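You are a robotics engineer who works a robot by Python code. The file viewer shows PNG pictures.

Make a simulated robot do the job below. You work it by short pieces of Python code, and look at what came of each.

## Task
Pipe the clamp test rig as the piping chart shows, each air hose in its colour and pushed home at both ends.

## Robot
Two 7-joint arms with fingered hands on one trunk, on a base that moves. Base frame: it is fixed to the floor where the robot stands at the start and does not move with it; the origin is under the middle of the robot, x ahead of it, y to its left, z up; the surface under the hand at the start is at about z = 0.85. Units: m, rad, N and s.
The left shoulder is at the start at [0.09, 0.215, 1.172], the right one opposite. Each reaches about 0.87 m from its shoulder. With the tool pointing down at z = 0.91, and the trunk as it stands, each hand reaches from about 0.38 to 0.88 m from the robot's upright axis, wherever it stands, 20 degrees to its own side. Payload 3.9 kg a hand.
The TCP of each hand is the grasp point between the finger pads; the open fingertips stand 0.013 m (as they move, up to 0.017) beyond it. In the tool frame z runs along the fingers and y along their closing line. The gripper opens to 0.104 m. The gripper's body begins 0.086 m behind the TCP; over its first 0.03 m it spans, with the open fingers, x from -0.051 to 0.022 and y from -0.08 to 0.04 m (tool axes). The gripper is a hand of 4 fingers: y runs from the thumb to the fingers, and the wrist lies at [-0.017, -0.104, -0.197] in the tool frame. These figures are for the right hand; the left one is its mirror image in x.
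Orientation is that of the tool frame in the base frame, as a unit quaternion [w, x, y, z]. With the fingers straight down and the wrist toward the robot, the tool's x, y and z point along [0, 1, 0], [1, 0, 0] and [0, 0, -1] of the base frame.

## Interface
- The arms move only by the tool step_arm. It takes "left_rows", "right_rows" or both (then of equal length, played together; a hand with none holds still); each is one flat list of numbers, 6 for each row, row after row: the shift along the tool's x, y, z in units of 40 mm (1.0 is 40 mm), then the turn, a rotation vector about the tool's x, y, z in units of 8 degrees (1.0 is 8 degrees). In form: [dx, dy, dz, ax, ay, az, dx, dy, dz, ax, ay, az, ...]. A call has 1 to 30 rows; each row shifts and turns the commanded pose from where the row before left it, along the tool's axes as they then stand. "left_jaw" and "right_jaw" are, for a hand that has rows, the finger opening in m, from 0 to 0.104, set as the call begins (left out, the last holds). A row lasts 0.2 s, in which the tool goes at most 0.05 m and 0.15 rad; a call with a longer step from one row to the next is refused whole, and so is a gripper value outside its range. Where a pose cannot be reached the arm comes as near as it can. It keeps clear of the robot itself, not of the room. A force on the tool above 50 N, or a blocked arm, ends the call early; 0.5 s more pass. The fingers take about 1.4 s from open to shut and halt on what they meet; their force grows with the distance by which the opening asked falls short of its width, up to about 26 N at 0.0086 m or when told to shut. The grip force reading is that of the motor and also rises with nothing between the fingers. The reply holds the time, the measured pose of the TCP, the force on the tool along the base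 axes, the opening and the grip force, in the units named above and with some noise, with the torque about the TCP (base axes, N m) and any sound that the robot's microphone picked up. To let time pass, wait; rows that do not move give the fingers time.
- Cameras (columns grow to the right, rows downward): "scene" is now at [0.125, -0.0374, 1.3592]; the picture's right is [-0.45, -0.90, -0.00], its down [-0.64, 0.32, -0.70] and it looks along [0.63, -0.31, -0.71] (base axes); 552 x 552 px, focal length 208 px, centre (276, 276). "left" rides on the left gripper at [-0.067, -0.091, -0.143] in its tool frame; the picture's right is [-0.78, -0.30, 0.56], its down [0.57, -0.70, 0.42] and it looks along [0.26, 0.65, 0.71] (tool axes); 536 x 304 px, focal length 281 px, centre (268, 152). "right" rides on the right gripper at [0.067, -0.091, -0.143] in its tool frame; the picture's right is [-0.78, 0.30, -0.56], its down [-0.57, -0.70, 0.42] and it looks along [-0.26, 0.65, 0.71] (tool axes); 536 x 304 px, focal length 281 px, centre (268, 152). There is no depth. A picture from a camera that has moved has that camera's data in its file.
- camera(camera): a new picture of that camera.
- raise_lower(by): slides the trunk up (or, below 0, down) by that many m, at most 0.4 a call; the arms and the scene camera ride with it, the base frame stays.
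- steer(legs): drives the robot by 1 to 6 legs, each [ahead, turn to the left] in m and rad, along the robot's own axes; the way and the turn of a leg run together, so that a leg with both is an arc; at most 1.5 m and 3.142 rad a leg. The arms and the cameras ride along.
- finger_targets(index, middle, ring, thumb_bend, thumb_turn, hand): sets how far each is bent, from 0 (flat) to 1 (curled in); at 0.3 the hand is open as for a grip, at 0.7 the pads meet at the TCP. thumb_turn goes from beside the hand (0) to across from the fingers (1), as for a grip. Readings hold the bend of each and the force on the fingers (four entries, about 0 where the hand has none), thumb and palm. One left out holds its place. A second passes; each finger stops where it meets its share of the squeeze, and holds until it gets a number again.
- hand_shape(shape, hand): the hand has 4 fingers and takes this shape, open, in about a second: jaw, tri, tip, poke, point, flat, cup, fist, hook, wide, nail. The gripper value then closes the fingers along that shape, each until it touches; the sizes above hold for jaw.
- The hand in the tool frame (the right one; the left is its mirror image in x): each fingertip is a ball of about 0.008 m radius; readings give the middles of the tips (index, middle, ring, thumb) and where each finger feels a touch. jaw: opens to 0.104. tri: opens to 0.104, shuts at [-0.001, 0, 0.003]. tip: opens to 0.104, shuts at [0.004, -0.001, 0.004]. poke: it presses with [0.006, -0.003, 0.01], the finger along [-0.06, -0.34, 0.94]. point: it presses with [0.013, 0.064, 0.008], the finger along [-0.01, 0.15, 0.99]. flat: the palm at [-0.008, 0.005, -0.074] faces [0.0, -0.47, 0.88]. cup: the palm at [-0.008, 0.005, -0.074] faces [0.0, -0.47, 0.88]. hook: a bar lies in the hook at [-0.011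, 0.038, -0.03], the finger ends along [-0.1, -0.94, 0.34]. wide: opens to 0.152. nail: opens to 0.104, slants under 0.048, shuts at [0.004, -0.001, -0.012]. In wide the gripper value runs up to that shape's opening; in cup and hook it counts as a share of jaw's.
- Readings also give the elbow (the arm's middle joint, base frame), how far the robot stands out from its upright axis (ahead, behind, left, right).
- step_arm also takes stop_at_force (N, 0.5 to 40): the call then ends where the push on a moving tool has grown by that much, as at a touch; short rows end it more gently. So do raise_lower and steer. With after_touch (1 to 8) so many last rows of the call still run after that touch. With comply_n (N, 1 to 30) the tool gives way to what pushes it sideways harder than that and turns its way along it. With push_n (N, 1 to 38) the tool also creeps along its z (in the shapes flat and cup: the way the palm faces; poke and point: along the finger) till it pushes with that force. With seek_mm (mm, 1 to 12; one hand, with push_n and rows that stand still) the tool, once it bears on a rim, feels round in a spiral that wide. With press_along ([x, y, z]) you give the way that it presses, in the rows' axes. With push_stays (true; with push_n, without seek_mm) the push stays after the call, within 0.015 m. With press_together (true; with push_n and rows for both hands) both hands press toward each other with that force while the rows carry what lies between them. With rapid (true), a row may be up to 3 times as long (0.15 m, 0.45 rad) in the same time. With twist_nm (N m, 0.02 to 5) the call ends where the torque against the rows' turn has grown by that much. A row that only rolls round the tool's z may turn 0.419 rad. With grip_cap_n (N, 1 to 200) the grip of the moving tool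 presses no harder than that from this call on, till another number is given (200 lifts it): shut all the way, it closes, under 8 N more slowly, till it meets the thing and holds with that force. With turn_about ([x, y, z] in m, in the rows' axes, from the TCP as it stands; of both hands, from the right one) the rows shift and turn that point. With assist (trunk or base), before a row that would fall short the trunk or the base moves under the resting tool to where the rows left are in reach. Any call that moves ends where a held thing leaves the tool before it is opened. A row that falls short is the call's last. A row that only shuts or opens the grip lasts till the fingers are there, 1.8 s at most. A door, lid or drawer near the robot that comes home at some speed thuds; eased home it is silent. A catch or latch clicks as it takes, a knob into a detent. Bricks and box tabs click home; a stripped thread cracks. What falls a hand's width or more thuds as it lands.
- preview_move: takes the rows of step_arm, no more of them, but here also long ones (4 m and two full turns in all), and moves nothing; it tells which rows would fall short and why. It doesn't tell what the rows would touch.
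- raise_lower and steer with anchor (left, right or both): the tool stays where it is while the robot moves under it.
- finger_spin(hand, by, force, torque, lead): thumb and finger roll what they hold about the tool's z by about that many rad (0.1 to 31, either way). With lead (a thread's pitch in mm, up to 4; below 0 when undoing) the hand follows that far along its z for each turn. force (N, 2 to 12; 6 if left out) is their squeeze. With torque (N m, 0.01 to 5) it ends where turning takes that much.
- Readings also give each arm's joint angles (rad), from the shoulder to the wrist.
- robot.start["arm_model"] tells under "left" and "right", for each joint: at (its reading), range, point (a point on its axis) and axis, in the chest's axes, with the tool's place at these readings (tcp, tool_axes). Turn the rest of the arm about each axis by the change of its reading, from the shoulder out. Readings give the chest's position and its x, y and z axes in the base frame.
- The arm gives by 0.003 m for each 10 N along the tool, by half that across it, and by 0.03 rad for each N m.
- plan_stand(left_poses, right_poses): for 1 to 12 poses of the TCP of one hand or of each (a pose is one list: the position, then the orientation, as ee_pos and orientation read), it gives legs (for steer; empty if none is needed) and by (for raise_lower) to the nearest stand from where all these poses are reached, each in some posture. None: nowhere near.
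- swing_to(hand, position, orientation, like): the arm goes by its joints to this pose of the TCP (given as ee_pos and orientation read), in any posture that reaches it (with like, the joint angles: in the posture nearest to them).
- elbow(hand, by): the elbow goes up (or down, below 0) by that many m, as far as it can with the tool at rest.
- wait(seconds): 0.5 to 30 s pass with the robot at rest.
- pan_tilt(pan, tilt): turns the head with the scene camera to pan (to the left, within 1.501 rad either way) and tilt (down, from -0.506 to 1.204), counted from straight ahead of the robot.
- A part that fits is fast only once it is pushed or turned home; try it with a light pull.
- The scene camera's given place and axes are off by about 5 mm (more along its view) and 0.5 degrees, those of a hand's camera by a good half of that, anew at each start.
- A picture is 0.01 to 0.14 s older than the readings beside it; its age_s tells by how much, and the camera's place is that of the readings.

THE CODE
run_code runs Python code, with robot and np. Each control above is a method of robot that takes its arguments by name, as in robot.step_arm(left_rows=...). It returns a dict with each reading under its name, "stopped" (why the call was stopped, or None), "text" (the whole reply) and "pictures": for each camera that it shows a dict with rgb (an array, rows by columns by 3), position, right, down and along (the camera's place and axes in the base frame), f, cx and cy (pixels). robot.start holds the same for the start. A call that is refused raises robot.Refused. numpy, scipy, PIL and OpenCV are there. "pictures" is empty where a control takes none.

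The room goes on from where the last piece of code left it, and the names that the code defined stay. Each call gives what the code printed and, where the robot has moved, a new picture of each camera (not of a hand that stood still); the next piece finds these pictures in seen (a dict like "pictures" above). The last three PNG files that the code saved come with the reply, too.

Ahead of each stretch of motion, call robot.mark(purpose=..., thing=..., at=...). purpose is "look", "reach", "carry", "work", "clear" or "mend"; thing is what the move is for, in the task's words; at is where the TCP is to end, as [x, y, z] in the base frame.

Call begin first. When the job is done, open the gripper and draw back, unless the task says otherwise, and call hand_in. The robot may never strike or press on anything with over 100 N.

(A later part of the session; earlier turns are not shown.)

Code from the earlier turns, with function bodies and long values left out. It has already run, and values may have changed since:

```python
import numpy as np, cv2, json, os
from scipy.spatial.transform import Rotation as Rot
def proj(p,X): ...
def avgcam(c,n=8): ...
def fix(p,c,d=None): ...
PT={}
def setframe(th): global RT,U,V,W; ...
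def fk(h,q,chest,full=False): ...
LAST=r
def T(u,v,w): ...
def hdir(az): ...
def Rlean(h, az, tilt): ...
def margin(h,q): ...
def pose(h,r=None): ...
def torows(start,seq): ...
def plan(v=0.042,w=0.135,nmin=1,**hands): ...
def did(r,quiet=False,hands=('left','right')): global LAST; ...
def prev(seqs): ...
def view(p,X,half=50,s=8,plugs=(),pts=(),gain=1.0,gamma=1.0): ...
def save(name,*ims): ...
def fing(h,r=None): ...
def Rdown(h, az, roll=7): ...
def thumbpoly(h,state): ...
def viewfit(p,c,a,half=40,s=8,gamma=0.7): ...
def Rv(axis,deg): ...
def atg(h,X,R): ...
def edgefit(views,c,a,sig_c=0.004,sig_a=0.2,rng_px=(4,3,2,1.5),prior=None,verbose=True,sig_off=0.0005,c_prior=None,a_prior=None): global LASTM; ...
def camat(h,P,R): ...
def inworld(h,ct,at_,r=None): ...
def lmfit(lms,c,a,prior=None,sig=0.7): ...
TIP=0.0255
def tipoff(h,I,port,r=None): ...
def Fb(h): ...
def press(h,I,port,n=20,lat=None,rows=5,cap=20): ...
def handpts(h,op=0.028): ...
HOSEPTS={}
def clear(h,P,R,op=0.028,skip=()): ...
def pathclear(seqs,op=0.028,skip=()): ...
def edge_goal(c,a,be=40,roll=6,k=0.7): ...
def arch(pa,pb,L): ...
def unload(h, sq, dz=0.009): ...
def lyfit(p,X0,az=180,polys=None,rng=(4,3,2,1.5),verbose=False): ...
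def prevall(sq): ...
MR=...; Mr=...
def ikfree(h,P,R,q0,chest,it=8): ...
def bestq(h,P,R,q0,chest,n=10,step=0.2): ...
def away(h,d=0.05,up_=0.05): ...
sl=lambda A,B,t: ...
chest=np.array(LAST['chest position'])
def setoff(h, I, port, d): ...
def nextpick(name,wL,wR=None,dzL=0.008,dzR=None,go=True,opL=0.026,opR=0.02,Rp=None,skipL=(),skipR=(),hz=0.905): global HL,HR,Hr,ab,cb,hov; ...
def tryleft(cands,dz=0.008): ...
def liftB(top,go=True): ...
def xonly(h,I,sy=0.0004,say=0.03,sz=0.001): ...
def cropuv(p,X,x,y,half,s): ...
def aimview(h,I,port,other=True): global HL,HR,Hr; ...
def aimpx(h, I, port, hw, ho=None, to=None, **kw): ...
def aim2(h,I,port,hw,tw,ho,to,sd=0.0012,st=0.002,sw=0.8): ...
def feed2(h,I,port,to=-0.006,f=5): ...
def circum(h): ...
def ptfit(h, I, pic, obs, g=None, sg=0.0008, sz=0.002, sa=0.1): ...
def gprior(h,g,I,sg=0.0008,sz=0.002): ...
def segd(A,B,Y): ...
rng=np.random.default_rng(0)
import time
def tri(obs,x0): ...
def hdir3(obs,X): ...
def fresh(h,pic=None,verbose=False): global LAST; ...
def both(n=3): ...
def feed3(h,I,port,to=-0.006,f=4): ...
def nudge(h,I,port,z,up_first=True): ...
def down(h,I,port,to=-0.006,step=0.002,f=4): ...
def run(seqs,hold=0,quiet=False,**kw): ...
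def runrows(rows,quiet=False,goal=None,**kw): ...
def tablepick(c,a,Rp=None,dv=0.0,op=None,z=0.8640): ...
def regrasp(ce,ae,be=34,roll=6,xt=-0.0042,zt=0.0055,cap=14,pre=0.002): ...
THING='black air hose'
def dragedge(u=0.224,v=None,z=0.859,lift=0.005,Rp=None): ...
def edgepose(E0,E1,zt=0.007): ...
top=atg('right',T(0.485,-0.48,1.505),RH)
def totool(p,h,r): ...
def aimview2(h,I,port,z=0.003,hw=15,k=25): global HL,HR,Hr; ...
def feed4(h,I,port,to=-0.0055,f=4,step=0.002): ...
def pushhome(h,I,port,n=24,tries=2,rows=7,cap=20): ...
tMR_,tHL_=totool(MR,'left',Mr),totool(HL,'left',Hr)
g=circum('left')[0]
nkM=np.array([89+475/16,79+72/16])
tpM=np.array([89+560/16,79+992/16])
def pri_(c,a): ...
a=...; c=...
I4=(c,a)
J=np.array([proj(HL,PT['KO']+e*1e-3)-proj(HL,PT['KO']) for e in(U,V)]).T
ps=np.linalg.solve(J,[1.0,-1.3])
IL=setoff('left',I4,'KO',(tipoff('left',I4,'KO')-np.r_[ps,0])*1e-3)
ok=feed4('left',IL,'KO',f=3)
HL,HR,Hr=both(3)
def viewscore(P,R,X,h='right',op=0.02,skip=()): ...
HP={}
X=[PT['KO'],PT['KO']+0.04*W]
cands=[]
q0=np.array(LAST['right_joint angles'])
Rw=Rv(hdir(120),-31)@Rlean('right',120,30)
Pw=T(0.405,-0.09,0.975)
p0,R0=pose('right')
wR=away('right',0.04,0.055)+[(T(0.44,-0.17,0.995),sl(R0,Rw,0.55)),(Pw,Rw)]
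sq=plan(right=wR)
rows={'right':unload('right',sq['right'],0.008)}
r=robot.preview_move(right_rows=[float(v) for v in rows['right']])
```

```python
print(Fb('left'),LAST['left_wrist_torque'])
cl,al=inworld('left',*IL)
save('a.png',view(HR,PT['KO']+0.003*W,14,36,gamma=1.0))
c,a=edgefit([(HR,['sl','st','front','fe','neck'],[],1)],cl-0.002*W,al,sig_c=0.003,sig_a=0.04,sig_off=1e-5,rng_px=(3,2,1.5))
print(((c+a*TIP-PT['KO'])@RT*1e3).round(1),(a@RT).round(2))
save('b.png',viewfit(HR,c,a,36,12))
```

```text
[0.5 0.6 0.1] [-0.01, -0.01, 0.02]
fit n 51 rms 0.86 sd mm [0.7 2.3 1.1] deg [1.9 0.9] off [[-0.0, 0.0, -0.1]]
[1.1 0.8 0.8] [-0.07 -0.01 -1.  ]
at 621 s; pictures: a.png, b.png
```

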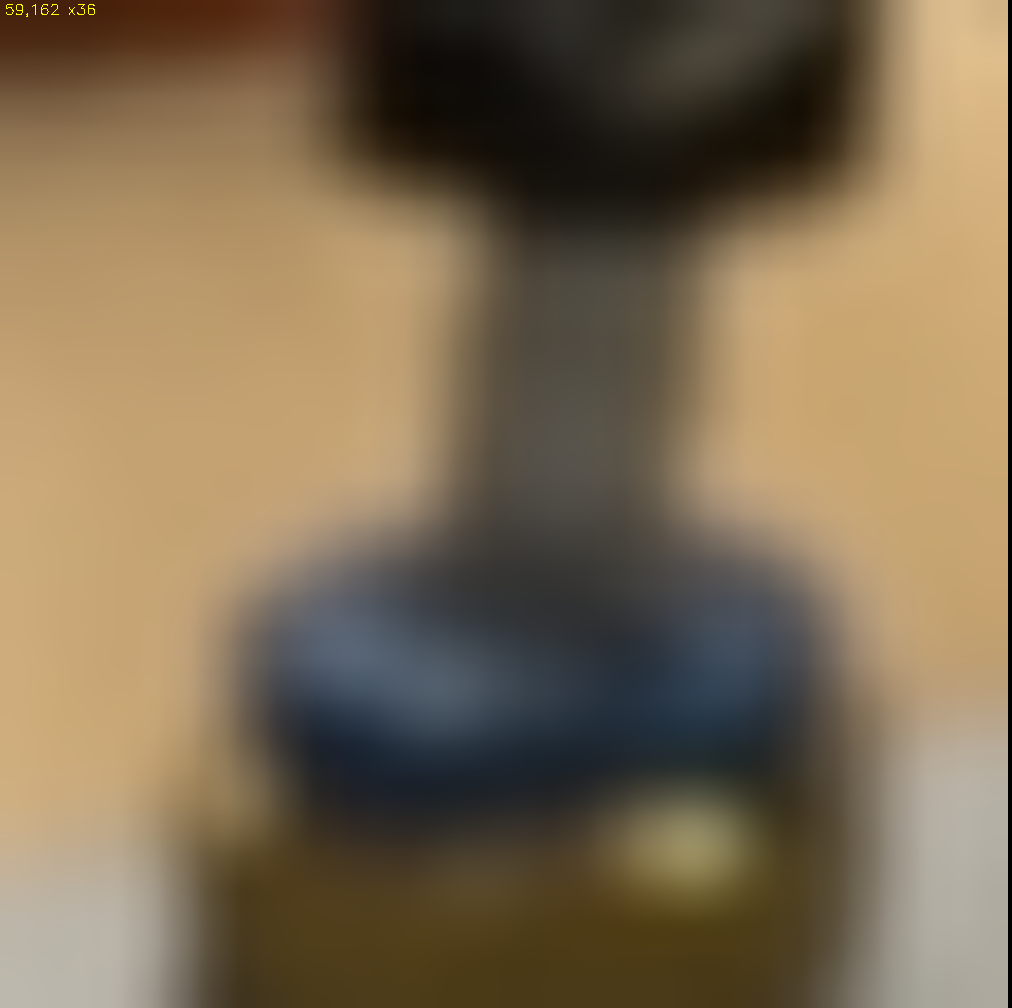

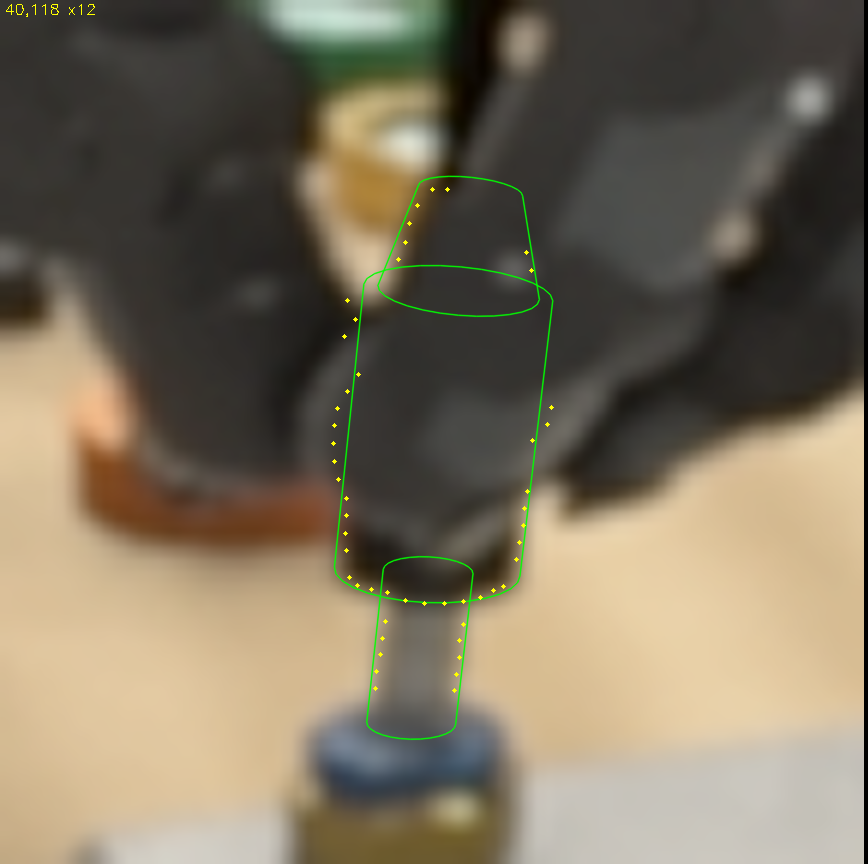

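```python
IL=setoff('left',IL,'KO',(0.0007,0.0005,0.0025))
robot.mark(purpose="work",thing=THING,at=[float(x) for x in pose('left')[0]-0.016*W])
ok=feed4('left',IL,'KO',f=4,step=0.0016)
if ok: print(pushhome('left',IL,'KO'))
HL,HR,Hr=both(4);print(tipoff('left',IL,'KO'));save('a.png',view(HR,PT['KO']+0.003*W,14,36,gamma=0.8))
```

```text
left feed [ 0.5 -0.  -0.8] [ 0.5  0.6 -0.4] stopped in row 5 (left
[ 0.5 -0.  -0.8]
at 623 s; pictures: scene, left, a.png
```

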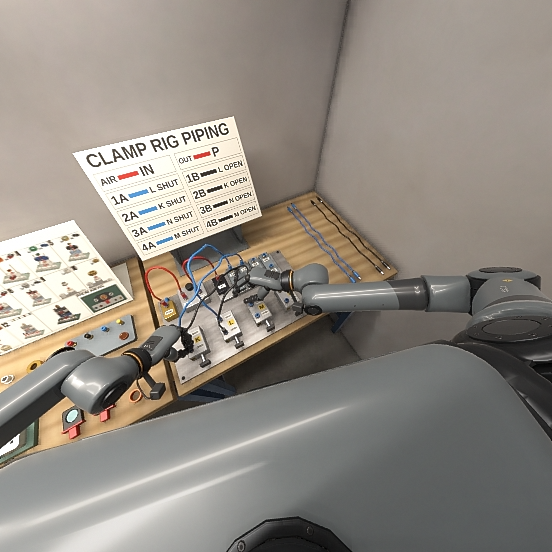

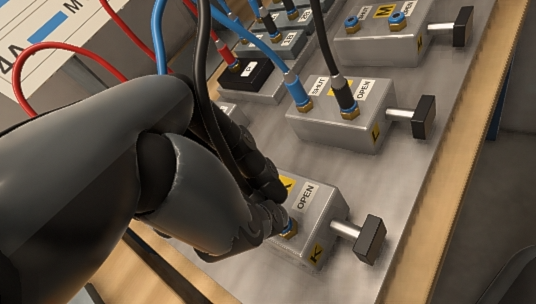

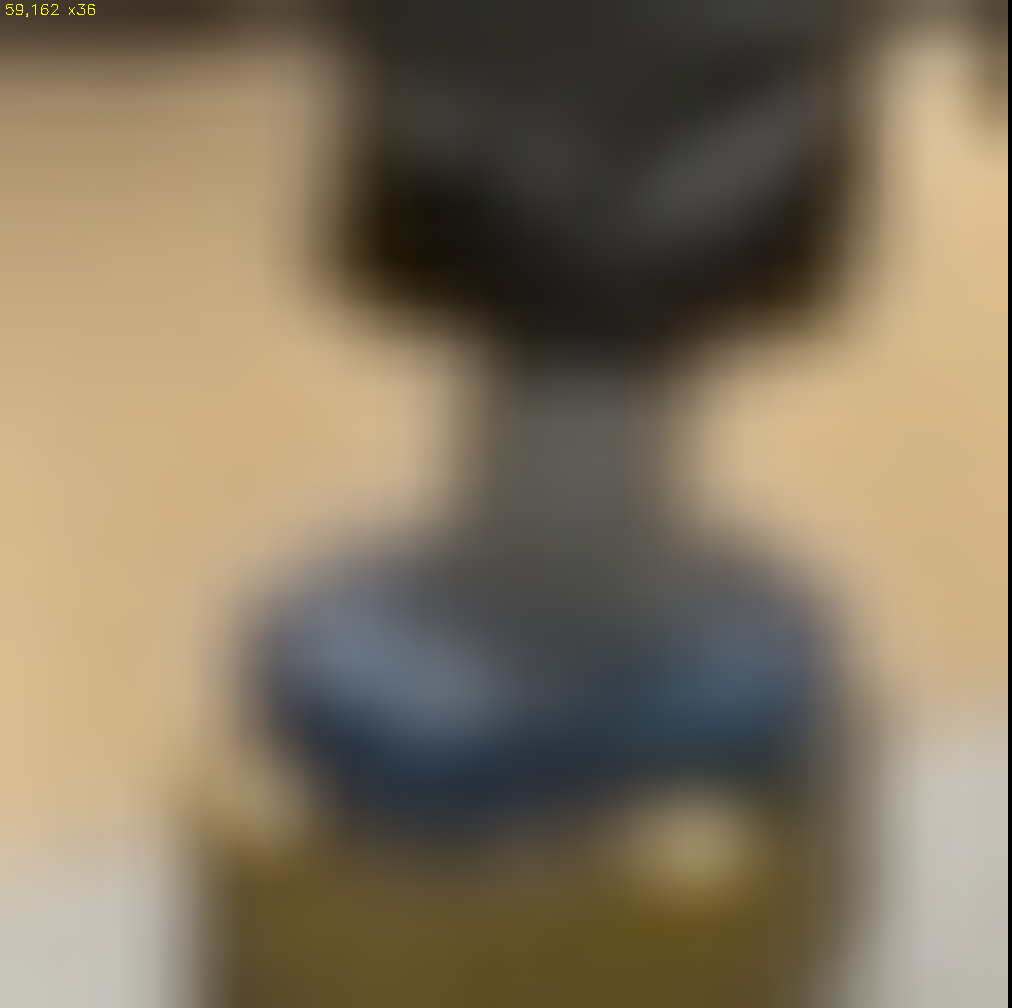

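```python
ok=press('left',IL,'KO',10,lat=T(-0.0004,0,0),rows=4,cap=20);fresh('left');o=tipoff('left',IL,'KO');print(o)
if o[2]<-3.5: print(pushhome('left',IL,'KO'))
HL,HR,Hr=both(4);print(tipoff('left',IL,'KO'));save('a.png',view(HR,PT['KO']+0.012*W,30,16,gamma=0.6))
```

```text
t 624.1 stopped None
  left pinch [0.3501 0.1001 0.9351] F [-0.5, 0.7, 8.4] open 0.0015 grip 19.9 q [-0.496, 1.337, -0.272, 2.281, -2.377, 0.44, -2.714]
  > left joints allow a turn about the tool's z of: [0.175, -0.524]
press [-1.2 -2.3 -5. ] [-0.3  0.8  8.4]
[-1.  -1.2 -4.2]
t 625.6 stopped None
  left pinch [0.3509 0.1009 0.9277] F [-2.9, 5.3, 21.5] open 0.0023 grip 20.2 q [-0.478, 1.319, -0.302, 2.257, -2.389, 0.428, -2.726]
  > left joints allow a turn about the tool's z of: [0.175, -0.524]
  > heard: snap
press [ -0.3  -1.6 -12.4] [-1.4  5.9 21.5]
True
[ -0.5  -2.4 -12.3]
at 626 s; pictures: scene, left, a.png
```

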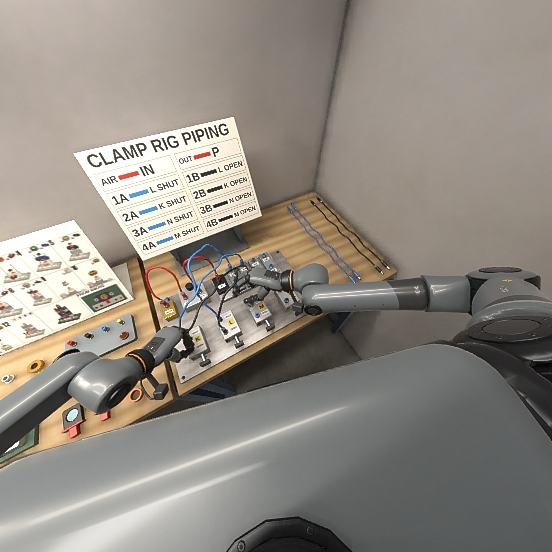

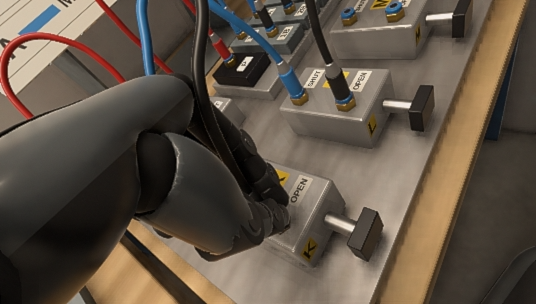

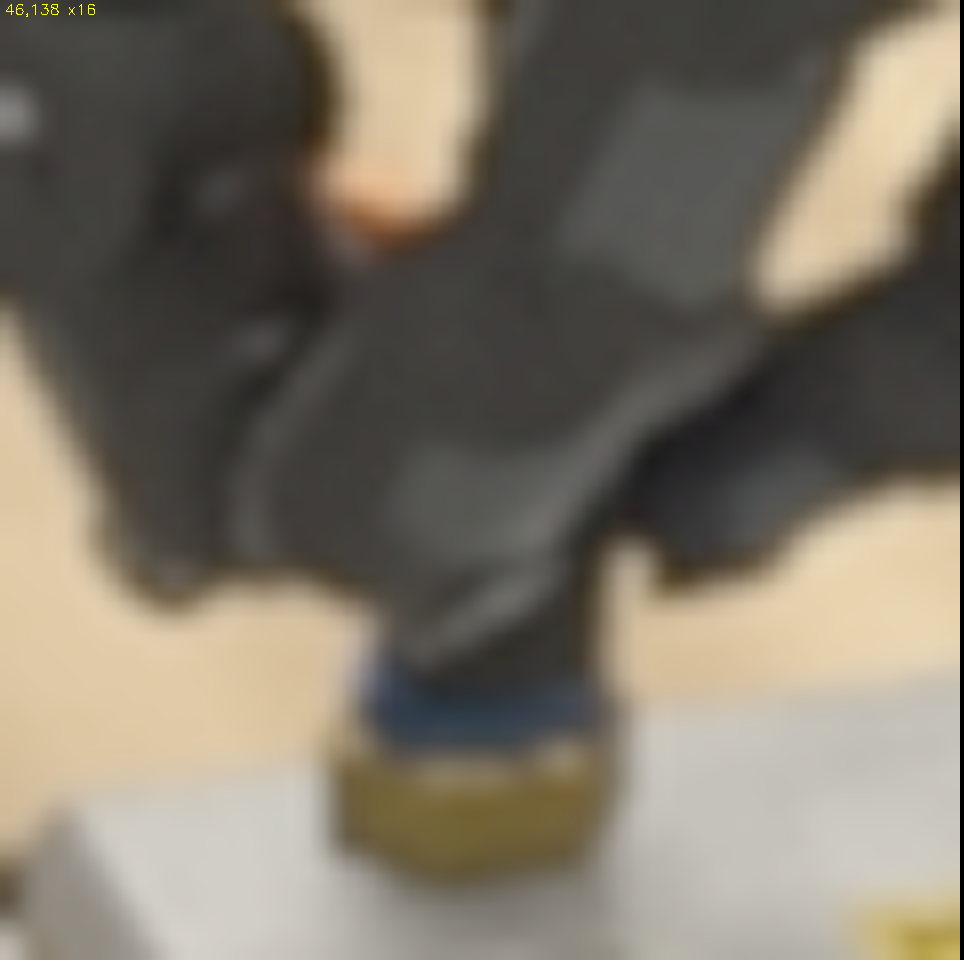

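```python
THING='blue air hose'
wait_=atg('left',T(0.445,-0.26,1.152),Rlean('left',-105,24))
wL=away('left')+[atg('left',T(0.39,0.09,1.13),Rlean('left',-120,28)),atg('left',T(0.44,-0.08,1.21),Rlean('left',-105,24)),wait_]
p0,R0=pose('right');Rp=Rdown('right',-90,0)
wR=[(T(0.385,-0.19,1.0),sl(R0,Rp,0.25)),(T(0.36,-0.34,0.995),sl(R0,Rp,0.65))]
nextpick('b3n',wL,wR,dzL=0.008,dzR=None,go=False,skipL=('KO','2B-KO'),opL=0.022)
```

```text
clearance left [((0, '2A-KS', 'middle'), 1), ((2, '2A-KS', 'middle'), 0), ((9, '2A-KS', 'index'), 2)]
 clearance right [((42, '2B-KO', 'middle'), 0), ((42, 'bench', 'thumb'), 19), ((51, '2B-KO', 'middle'), 1)]
gap (135, 'thumb', 'wrist')
21 left hand would fall short: row 11, 12, 13, 14, 15, 19, 20, 21 (row 11: joint 2, 4 at its end (1 is at the shoulder); short by 0.024 m and 0.035 rad; another posture of the arm reaches the last pose; with assist the robot looks for a place from which the rows are in reach)
at 626 s; pictures: scene
```

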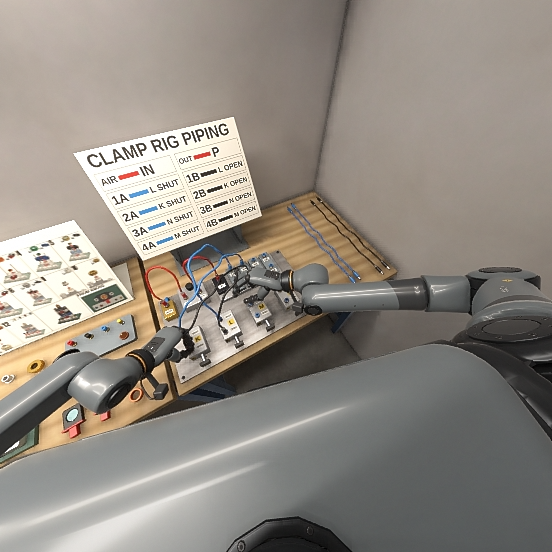

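```python
P,R=pose('left')
ret=[(P+0.02*W+0.006*V-0.002*U,R),(P+0.06*W+0.045*V-0.004*U,R)]
c_={}
c_['a']=ret+[atg('left',T(0.40,0.11,1.12),Rlean('left',-118,28)),atg('left',T(0.45,-0.07,1.2),Rlean('left',-105,24)),wait_]
c_['b']=ret+[atg('left',T(0.40,0.13,1.10),Rlean('left',-112,30)),atg('left',T(0.45,0.03,1.19),Rlean('left',-105,30)),atg('left',T(0.46,-0.12,1.2),Rlean('left',-105,26)),wait_]
c_['c']=ret+[atg('left',T(0.40,0.08,1.14),Rlean('left',-118,28)),atg('left',T(0.44,-0.08,1.21),Rlean('left',-105,24)),wait_]
c_['d']=ret+[atg('left',T(0.41,0.12,1.11),Rlean('left',-110,38)),atg('left',T(0.46,-0.06,1.2),Rlean('left',-100,34)),wait_]
tryleft(c_)
for k,w in c_.items(): pathclear(plan(left=w),0.022,skip=('KO','2B-KO'))
```

```text
a 17 left hand would fall short: row 5, 6, 7, 13, 14, 15, 16, 17, 18 (row 5: joint 1, 7 at its end (1 is at the shoulder); short by 0.01 m and 0.035 rad; a
b 18 left hand would fall short: row 5, 6, 7, 14, 15, 16, 17, 18, 19 (row 5: joint 1, 7 at its end (1 is at the shoulder); short by 0.012 m and 0.052 rad; 
c 17 left hand would fall short: row 14, 15, 16, 17, 18 (row 14: joint 1, 2 at its end (1 is at the shoulder); short by 0.019 m and 0.0 rad; another postur
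d 18 left hand would fall short: row 5, 6, 7, 8, 11, 12, 13 (row 5: joint 1, 7 at its end (1 is at the shoulder); short by 0.016 m and 0.07 rad; another po
 clearance left [((7, '2A-KS', 'middle'), 0), ((18, '2A-KS', 'middle'), 1), ((40, '2A-KS', 'index'), 2)]
 clearance left [((7, '2A-KS', 'middle'), 0), ((17, '2A-KS', 'middle'), 1), ((40, '2A-KS', 'index'), 2)]
 clearance left [((7, '2A-KS', 'middle'), 0), ((17, '2A-KS', 'middle'), 1), ((38, '2A-KS', 'middle'), 3)]
 clearance left [((7, '2A-KS', 'middle'), 0), ((18, '2A-KS', 'middle'), 1), ((39, '2A-KS', 'index'), 3)]
at 626 s; pictures: scene
```

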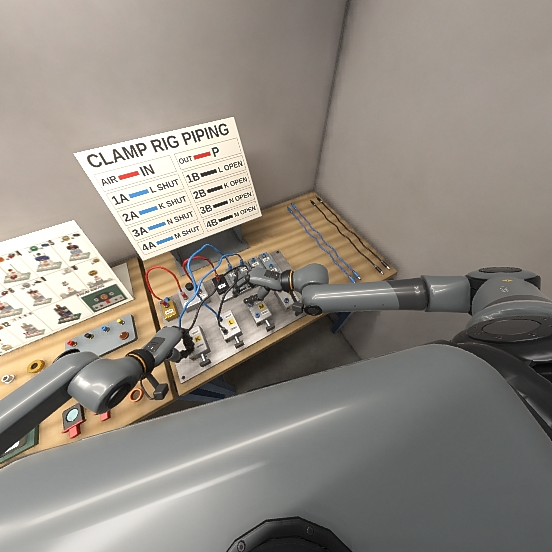

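```python
good=[];t0=time.time()
for i in range(60):
    w=ret+[atg('left',T(rng.uniform(0.37,0.42),rng.uniform(0.04,0.12),rng.uniform(1.10,1.15)),Rlean('left',rng.uniform(-135,-110),rng.uniform(12,30))),
           atg('left',T(rng.uniform(0.41,0.47),rng.uniform(-0.1,-0.03),rng.uniform(1.18,1.22)),Rlean('left',rng.uniform(-125,-100),rng.uniform(12,28))),wait_]
    s=plan(left=w)['left'];r=robot.preview_move(left_rows=[float(v) for v in unload('left',s,0.008)])
    if 'every row' in r['text']:
        cl=min(clear('left',P,R,0.022,('KO','2B-KO'))[0][0] for P,R in s[2:]);good.append((len(s),cl,w));print(len(s),cl,[(x[0]@RT).round(3).tolist() for x in w[2:4]])
print(len(good),time.time()-t0)
```

```text
16 27 [[0.387, 0.045, 1.118], [0.462, -0.096, 1.193]]
16 27 [[0.402, 0.055, 1.105], [0.426, -0.062, 1.187]]
17 35 [[0.39, 0.065, 1.129], [0.468, -0.038, 1.189]]
17 27 [[0.405, 0.057, 1.107], [0.459, -0.091, 1.209]]
4 21.86256194114685
at 626 s; pictures: scene
```

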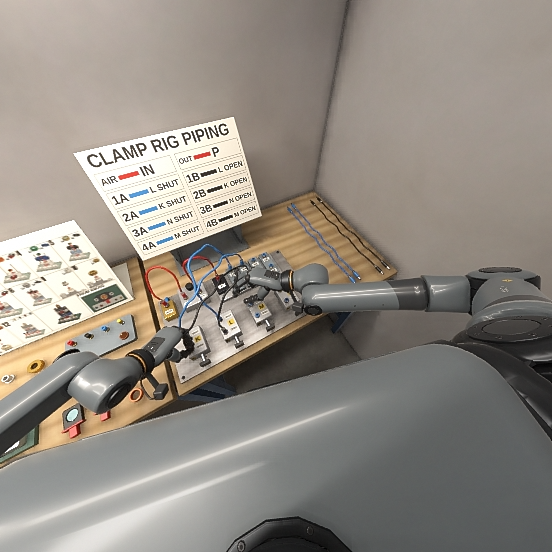

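```python
for k in(2,0,3,1):
    if nextpick('b3n',good[k][2],wR,dzL=0.008,dzR=None,go=True,skipL=('KO','2B-KO'),opL=0.022): break
```

```text
clearance left [((6, '2A-KS', 'middle'), 0), ((14, '2A-KS', 'middle'), 1), ((34, '2A-KS', 'middle'), 2)]
 clearance right [((42, '2B-KO', 'middle'), 0), ((42, 'bench', 'thumb'), 19), ((51, '2B-KO', 'middle'), 1)]
gap (135, 'thumb', 'wrist')
21 every row is in reach
t 630.1 stopped None
  left pinch [ 0.4597 -0.1189  1.1723] F [-0.8, -0.4, -0.6] open 0.0221 grip 0.1 q [-1.159, 2.56, 1.25, 2.023, -1.798, 0.592, -1.581]
  right pinch [ 0.3484 -0.4153  0.9698] F [0.5, -0.9, -0.1] open 0.0188 grip 0.1 q [-0.291, 0.234, -0.227, 2.182, -0.354, -1.45, 1.18]
  > left hand out of reach, approached as far as the arm can: row 16 (row 16: joint 1, 2 at its end (1 is at the shoulder); short by 0.011 m and 0.0 rad)
  > left joints allow a turn about the tool's z of: [0.349, 0.0]
  > right joints allow a turn about the tool's z of: [1.047, -4.887]
  err right [17.7 83.4 69. ] mm 23.77 deg
  err left [ 14.7 146.4  17. ] mm 3.21 deg
[ 0.3259 -0.5028  0.8557] [-0.997 -0.077  0.003]
at 630 s; pictures: scene, right, left, a.png
```

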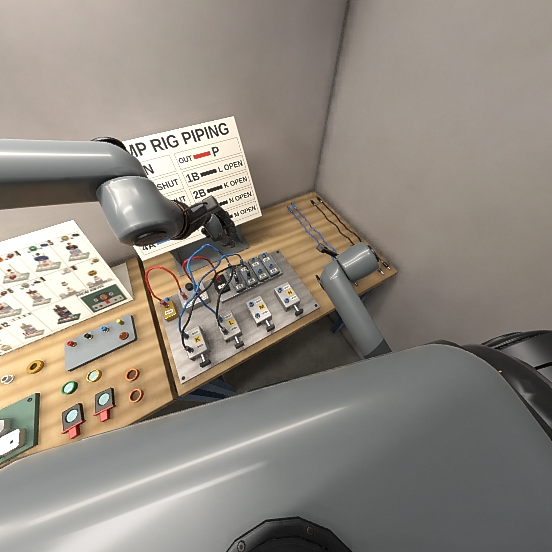

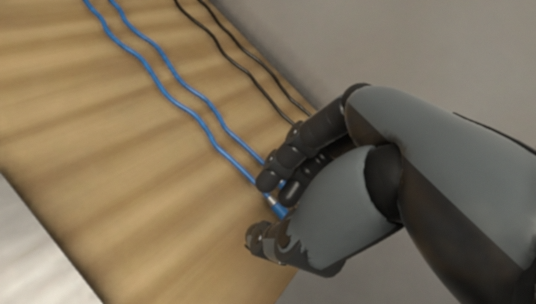

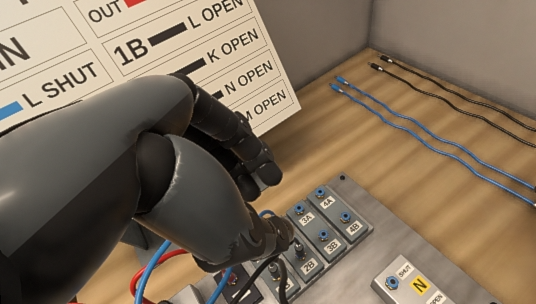

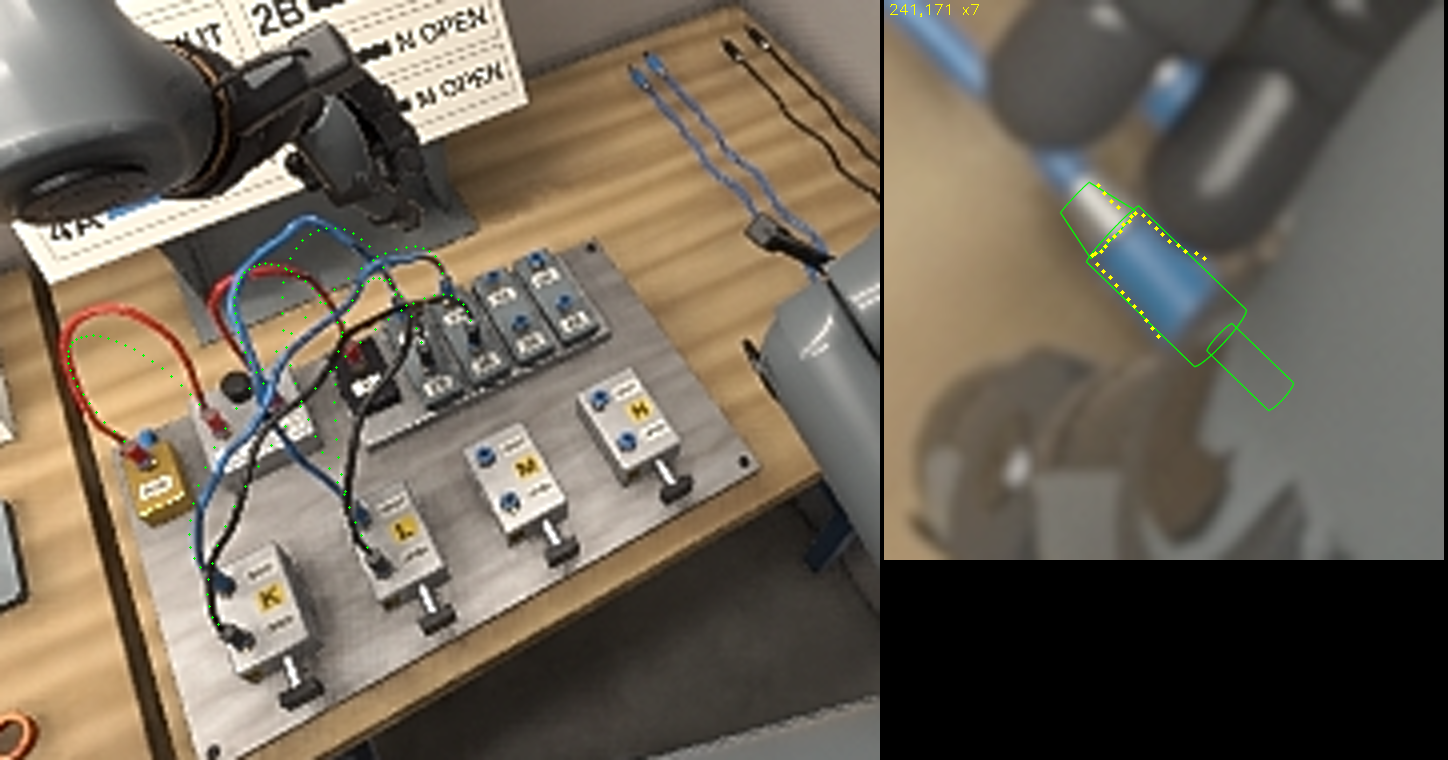

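```python
chest_now=np.array(LAST['chest position']);print(chest_now,chest,LAST['left_elbow'])
qa=np.array(LAST['left_joint angles']);qb,e=ikfree('left',*wait_,np.array([1.641,0.696,-1.468,1.785,-2.11,0.993,-1.333]),chest,30);print(qb.round(2),e)
for t in np.linspace(0,1,11):
    P,R=fk('left',qa+(qb-qa)*t,chest)[:2];print(round(t,1),(P@RT).round(3),(R[:,2]@RT).round(2),clear('left',P,R,0.022)[0])
```

```text
[-0.0005 -0.0004  1.349 ] [-0.0044 -0.002   1.3496] [0.2421, 0.3934, 1.4892]
[ 1.66  0.71 -1.46  1.82 -2.11  1.01 -1.31] 2.8133300658729723e-16
0.0 [ 0.456 -0.115  1.175] [-0.14 -0.4  -0.9 ] (63, '1B-LO', 'middle')
0.1 [ 0.553 -0.019  1.223] [ 0.1  -0.39 -0.92] (100, '1A-LS', 'thumb')
0.2 [0.611 0.074 1.27 ] [ 0.28 -0.4  -0.87] (135, 'chart', 'middle')
0.3 [0.639 0.144 1.291] [ 0.37 -0.45 -0.81] (123, 'chart', 'middle')
0.4 [0.654 0.17  1.283] [ 0.4  -0.54 -0.74] (110, 'chart', 'index')
0.5 [0.661 0.141 1.259] [ 0.36 -0.64 -0.68] (87, 'chart', 'middle')
0.6 [0.656 0.063 1.237] [ 0.24 -0.74 -0.63] (79, 'chart', 'middle')
0.7 [ 0.626 -0.044  1.223] [ 0.08 -0.78 -0.62] (95, 'chart', 'middle')
0.8 [ 0.569 -0.149  1.212] [-0.08 -0.74 -0.67] (117, '1A-LS', 'ring')
0.9 [ 0.499 -0.226  1.191] [-0.16 -0.6  -0.78] (137, '1B-LO', 'ring')
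1.0 [ 0.446 -0.26   1.157] [-0.11 -0.39 -0.91] (150, '1B-LO', 'ring')
at 630 s; pictures: none, as the robot has not moved
```

```python
wait2=atg('left',T(0.44,-0.25,1.19),Rlean('left',-105,24))
qb,e=ikfree('left',*wait2,qb,chest,30);print(qb.round(2))
qq=Rot.from_matrix(wait2[1]).as_quat()
robot.mark(purpose="mend",thing=THING,at=[float(x) for x in wait2[0]])
try:
    r=did(robot.swing_to(hand='left',position=[float(x) for x in wait2[0]],orientation=[float(qq[3]),float(qq[0]),float(qq[1]),float(qq[2])],like=[float(x) for x in qb]));print(r['text'][-400:])
except robot.Refused as ex: print('refused',ex)
HL,HR,Hr=both(1)
```

```text
[ 1.7   0.77 -1.41  1.86 -2.03  1.05 -1.35]
t 636.2 stopped None
  left pinch [ 0.4391 -0.2568  1.1924] F [-0.3, 0.6, 0.0] open 0.0221 grip 0.1 q [1.695, 0.766, -1.396, 1.876, -2.039, 1.068, -1.34]
  right pinch [ 0.3487 -0.4156  0.9696] F [-0.9, -0.2, -0.7] open 0.0188 grip 0.1 q [-0.288, 0.243, -0.227, 2.187, -0.349, -1.459, 1.183]
22]]
right_joint angles: [-0.288, 0.243, -0.227, 2.187, -0.349, -1.459, 1.183]
right_elbow: [0.0091, -0.2877, 1.0678]
trunk travel left (down, up): [-0.802, 0.138]
robot x, y, heading: [0.0022, -0.002, 0.003]
stands out: [0.549, 0.243, 0.364, 0.377]
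chest position: [0.0011, 0.0002, 1.3466]
chest axes: [[1.0, 0.0, -0.0002], [0.0, 1.0, 0.0001], [0.0002, -0.0001, 1.0]]
head pan, tilt: [-0.248, 0.998]
at 636 s; pictures: scene, left
```

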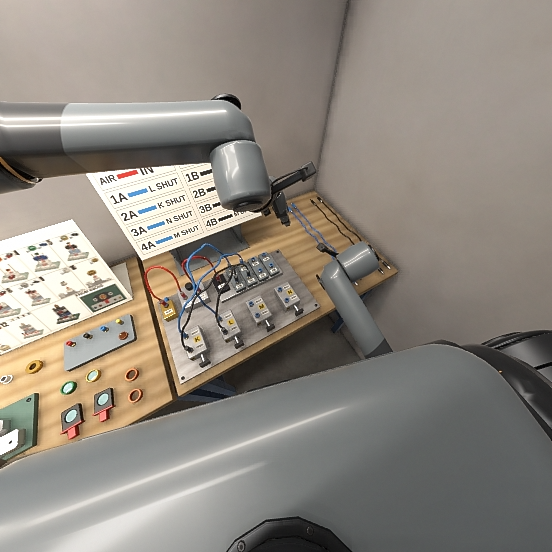

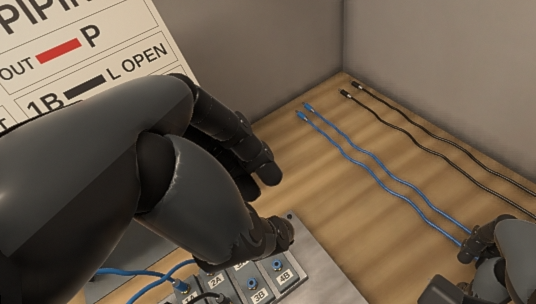

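```python
Rp=Rdown('right',-90,0);k=PT['b3n']@RT;hov=(T(k[0],k[1]-0.001,0.90),Rp)
sq=plan(left=[wait_],right=[(hov[0]+0.03*W+0.01*V,Rp),hov],v=0.035)
r=prev(sq)
if 'every row' in r['text']:
    robot.mark(purpose="reach",thing=THING,at=[float(x) for x in hov[0]])
    run(sq,right_jaw=0.021)
    HL,HR,Hr=both(2);cb,ab=lyfit(HR,PT['b3n'],polys=[thumbpoly('right','open')],rng=(6,4,3,2,1.5));print((cb@RT).round(4),(ab@RT).round(3));save('a.png',viewfit(HR,cb,ab,40,7))
```

```text
6 rows: every row is in reach
left fingertips at the last pose, as now bent (base frame): [[0.517, -0.144, 1.157], [0.517, -0.126, 1.149], [0.491, -0.086, 1.195], [0.478, -0.136, 1.155]]
right fingertips at the last pose, as now bent (base frame): [[0.459, -0.414, 0.897], [0.441, -0.419, 0.898], [0.416, -0.4, 0.956], [0.442, -0.38, 0.899]]
t 637.9 stopped None
  left pinch [ 0.4437 -0.266   1.1559] F [-0.1, 0.2, 0.1] open 0.0221 grip 0.0 q [1.649, 0.695, -1.442, 1.824, -2.122, 1.037, -1.304]
  right pinch [ 0.3313 -0.5023  0.8976] F [0.2, 0.1, 0.9] open 0.0188 grip 0.0 q [-0.124, 0.209, -0.094, 1.789, -0.436, -1.538, 1.393]
  > left joints allow a turn about the tool's z of: [0.873, -5.061]
  > right joints allow a turn about the tool's z of: [2.443, -4.887]
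  err left [-1.  -1.2  0.2] mm 0.21 deg
  err right [ 2.4 -0.5  0.3] mm 0.28 deg
[ 0.3282 -0.5026  0.8558] [-1.     0.007  0.002]
at 638 s; pictures: scene, right, left, a.png
```

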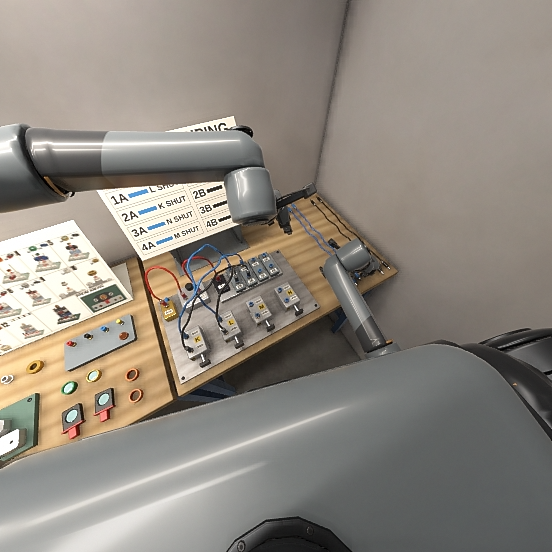

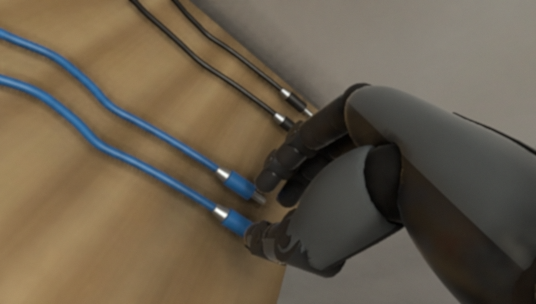

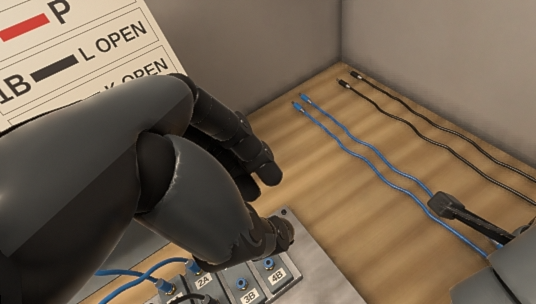

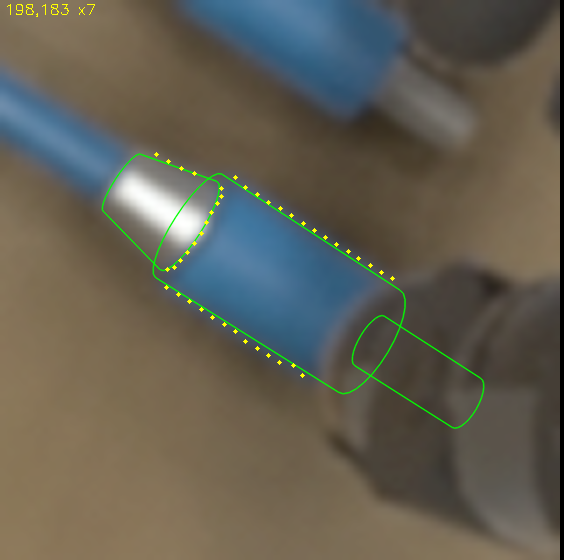

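```python
k=cb@RT;gq=edge_goal(T(0.226,k[1],0.8435),T(-0.97,0,-0.243),be=34,roll=6)
s=plan(right=[(T(k[0],k[1],0.863),Rp),(T(0.224,k[1],0.859),Rp),gq])['right']
r=robot.preview_move(right_rows=torows(pose('right'),s));print(r['text'].split('\n')[0][:200])
if 'every row' in r['text']:
    ok=tablepick(cb,ab,dv=0.0005,z=0.8628);z=pose('right')[0][2];print(ok,z)
    if ok and z<0.8645:
        E0,E1=dragedge(z=0.859,lift=0.004);ce,ae=edgepose(E0,E1,z-0.8557);save('b.png',viewfit(E1,ce,ae,40,7))
```

```text
every row is in reach
at [0.1 0.  1.7] [ 0.1 -0.4  0. ]
t 641.0 stopped None
  right pinch [ 0.3344 -0.5026  0.8602] F [-1.0, 0.3, 3.5] open 0.0046 grip 9.2 q [-0.126, 0.201, -0.108, 1.679, -0.457, -1.435, 1.456]
  > right joints allow a turn about the tool's z of: [2.269, -4.887]
   right_bend [0.68, 0.68, 1.0, 0.67, 1.0]
   right_finger forces [6.1, 3.3, 0.0, 0.1, 9.7, 0.1]
   right_fingertips [[0.0087, 0.0094, 0.0041], [-0.0113, 0.011, 0.0046], [-0.0305, -0.0064, -0.0629], [-0.0009, -0.013, 0.0027]]
   right_touch [[0.0071, 0.0037, 0.0061], [-0.0107, 0.0048, 0.0048], None, [0.0005, -0.0077, 0.0047]]
   right_wrist_torque [0.04, -0.02, 0.0]
False 0.8645209108796396
at 641 s; pictures: scene, right
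```

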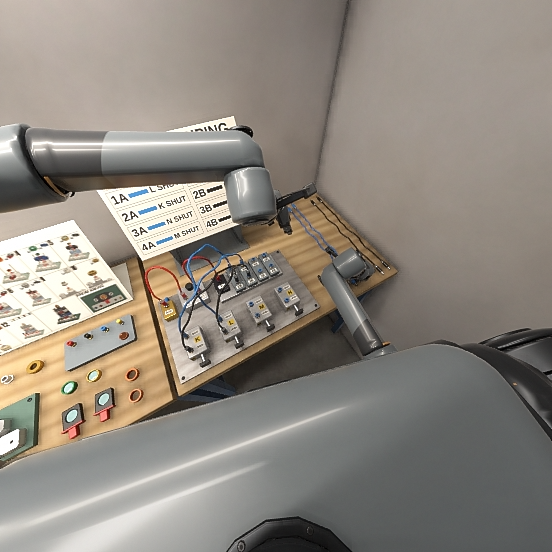

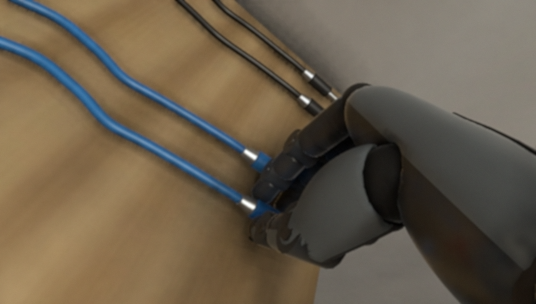

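```python
P,R=pose('right')
did(robot.step_arm(right_rows=[0.]*6*3,push_n=8,grip_cap_n=2.5,press_along=[float(x) for x in R.T@-W]),hands=('right',));fing('right');fresh('right');print(pose('right')[0]@RT)
```

```text
t 642.1 stopped None
  right pinch [ 0.3344 -0.5026  0.8599] F [-0.3, 0.2, 8.8] open 0.0046 grip 2.6 q [-0.126, 0.201, -0.108, 1.676, -0.459, -1.429, 1.457]
  > right joints allow a turn about the tool's z of: [2.269, -1.745]
   right_bend [0.67, 0.67, 1.0, 0.68, 1.0]
   right_finger forces [3.5, 2.1, 0.1, 0.1, 9.0, 0.0]
   right_fingertips [[0.0091, 0.01, 0.0057], [-0.0113, 0.011, 0.0046], [-0.03, -0.0064, -0.0606], [0.0001, -0.0145, 0.0031]]
   right_touch [[0.0079, 0.0043, 0.0061], [-0.0107, 0.0052, 0.0049], None, [0.0009, -0.0112, 0.0071]]
   right_wrist_torque [0.06, 0.0, 0.02]
[ 0.33   -0.5012  0.8635]
at 642 s; pictures: scene
```

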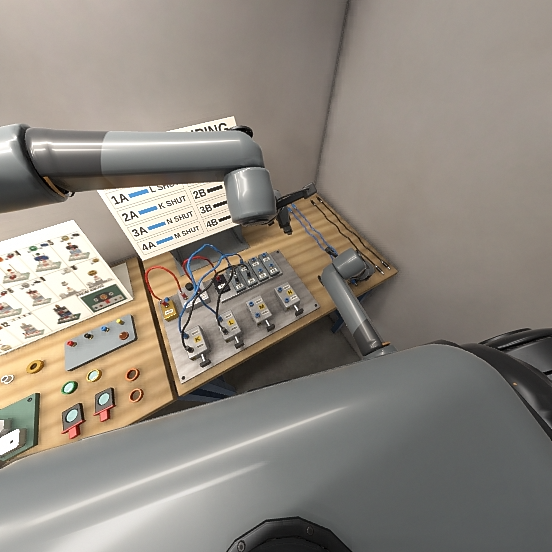

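```python
def dragedge(u=0.224,v=None,z=0.859,lift=0.005,Rp=None,pre=0.001,cap=9,first=0):
    p,R=pose('right');b=p@RT;v=b[1] if v is None else v;Rp=Rdown('right',-90,0) if Rp is None else Rp
    g=T(u,v,z)
    robot.mark(purpose="carry",thing=THING,at=[float(x) for x in g])
    s=[(p,R)]*first+plan(right=[(T(b[0]-0.004,b[1],b[2]+lift+0.001),R),(T(0.255,v,b[2]+lift),Rp),(g,Rp)],v=0.028)['right']
    r=runrows({'right':torows((p-pre*W,R),s)},goal={'right':(g,Rp)},right_jaw=0.0,grip_cap_n=cap);fing('right')
    q=fix(robot.camera(camera='right')['pictures']['right'],'right')
    did(robot.step_arm(right_rows=[0.]*6*3,right_jaw=0.03),True)
    q1=fix(avgcam('right',2),'right');fresh('right',q1);return q,q1,not r['stopped']
E0,E1,ok=dragedge(z=0.8595,lift=0.005,pre=0.002,first=1);ce,ae=edgepose(E0,E1,0.0075);save('b.png',viewfit(E1,ce,ae,40,7))
```

```text
t 644.0 stopped None
  right pinch [ 0.2267 -0.5024  0.8536] F [0.0, 0.2, 0.0] open 0.0037 grip 9.0 q [-0.449, 0.251, -0.091, 1.915, -0.429, -1.346, 1.456]
  > right joints allow a turn about the tool's z of: [2.793, -1.745]
  err right [-0.5 -2.4 -2.2] mm 0.16 deg
   right_bend [0.68, 0.68, 1.0, 0.68, 1.0]
   right_finger forces [5.4, 3.1, 0.1, 0.0, 8.1, 0.0]
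   right_fingertips [[0.008, 0.0093, 0.0036], [-0.0116, 0.01, 0.0037], [-0.0298, -0.0045, -0.0638], [0.0001, -0.0145, 0.0031]]
   right_touch [[0.0072, 0.0037, 0.0059], [-0.011, 0.0049, 0.0061], None, [-0.0001, -0.0078, 0.0053]]
   right_wrist_torque [0.02, -0.02, -0.02]
held (array([-0.0028, -0.0018,  0.008 ]), array([-0.9999, -0.0152, -0.0052]))
fit n 43 rms 0.41 sd mm [0.8 1.  1.7] deg [2.  0.5] off [[-0.0, -0.0, -0.0]]
free [ 0.2221 -0.5018  0.8406] [-0.962 -0.003 -0.271] droop 15.8 moved [ 1.2 -0.2 -8.6]
at 646 s; pictures: scene, right, b.png
```

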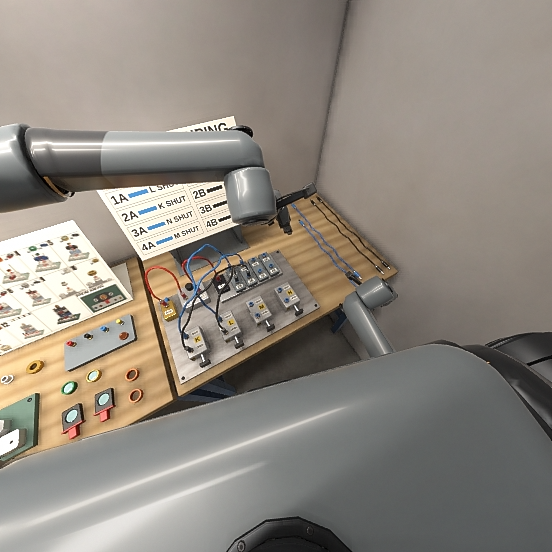

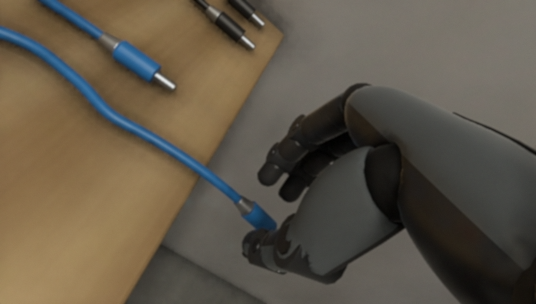

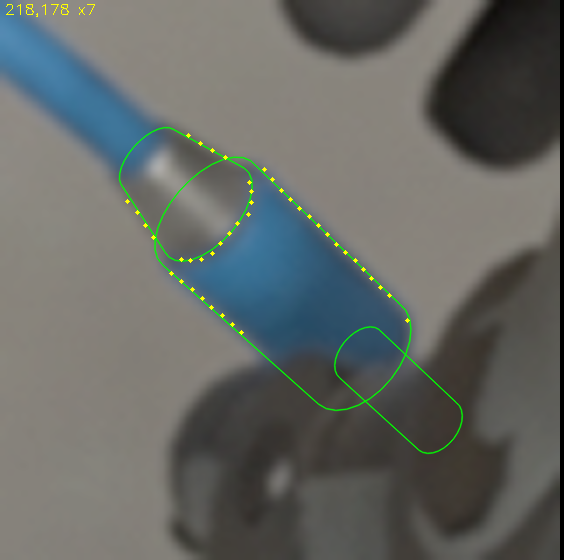

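```python
print(regrasp(ce,ae,xt=-0.0010,zt=0.005,cap=18,pre=0.001))
liftB(top,go=False)
```

```text
clearance right [((11, 'bench', 'index'), 7), ((13, 'bench', 'index'), 6), ((17, 'bench', 'index'), 5)]
fit n 84 rms 0.52 sd mm [0.6 0.5 0.6] deg [1.  0.5] off [[0.1, -0.8, -0.0], [-0.4, 0.7, -0.1]]
in tool [-0.0009 -0.0008  0.0033] [-0.572 -0.002  0.821] x at pads [-0.0014 -0.0008  0.004 ] [0.5 0.6 0.3]
corr [ 0.8 -0.1 -1.7]
t 649.5 stopped None
  right pinch [ 0.2258 -0.5008  0.8394] F [-0.8, 0.0, 0.8] open 0.0057 grip 12.4 q [-0.021, 0.295, -0.197, 1.449, -0.394, -1.871, 1.112]
  > right joints allow a turn about the tool's z of: [1.222, -3.142]
   right_bend [0.67, 0.68, 0.97, 0.68, 1.0]
   right_finger forces [5.0, 6.3, 0.0, 0.1, 11.8, 0.0]
   right_fingertips [[0.0079, 0.0117, 0.0044], [-0.0107, 0.0102, 0.0044], [-0.0305, -0.0067, -0.0567], [0.0001, -0.0106, 0.0023]]
   right_touch [[0.0052, 0.0077, 0.0014], [-0.0064, 0.0071, 0.0086], None, [0.0004, -0.0039, 0.0027]]
   right_wrist_torque [0.04, -0.01, 0.01]
True
29 gap (62, 'camera', 'camera')
 clearance right [((64, 'bench', 'index'), 0), ((92, 'bench', 'index'), 1), ((124, 'bench', 'index'), 2)]
every row is in reach
at 649 s; pictures: scene, right, a.png
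```

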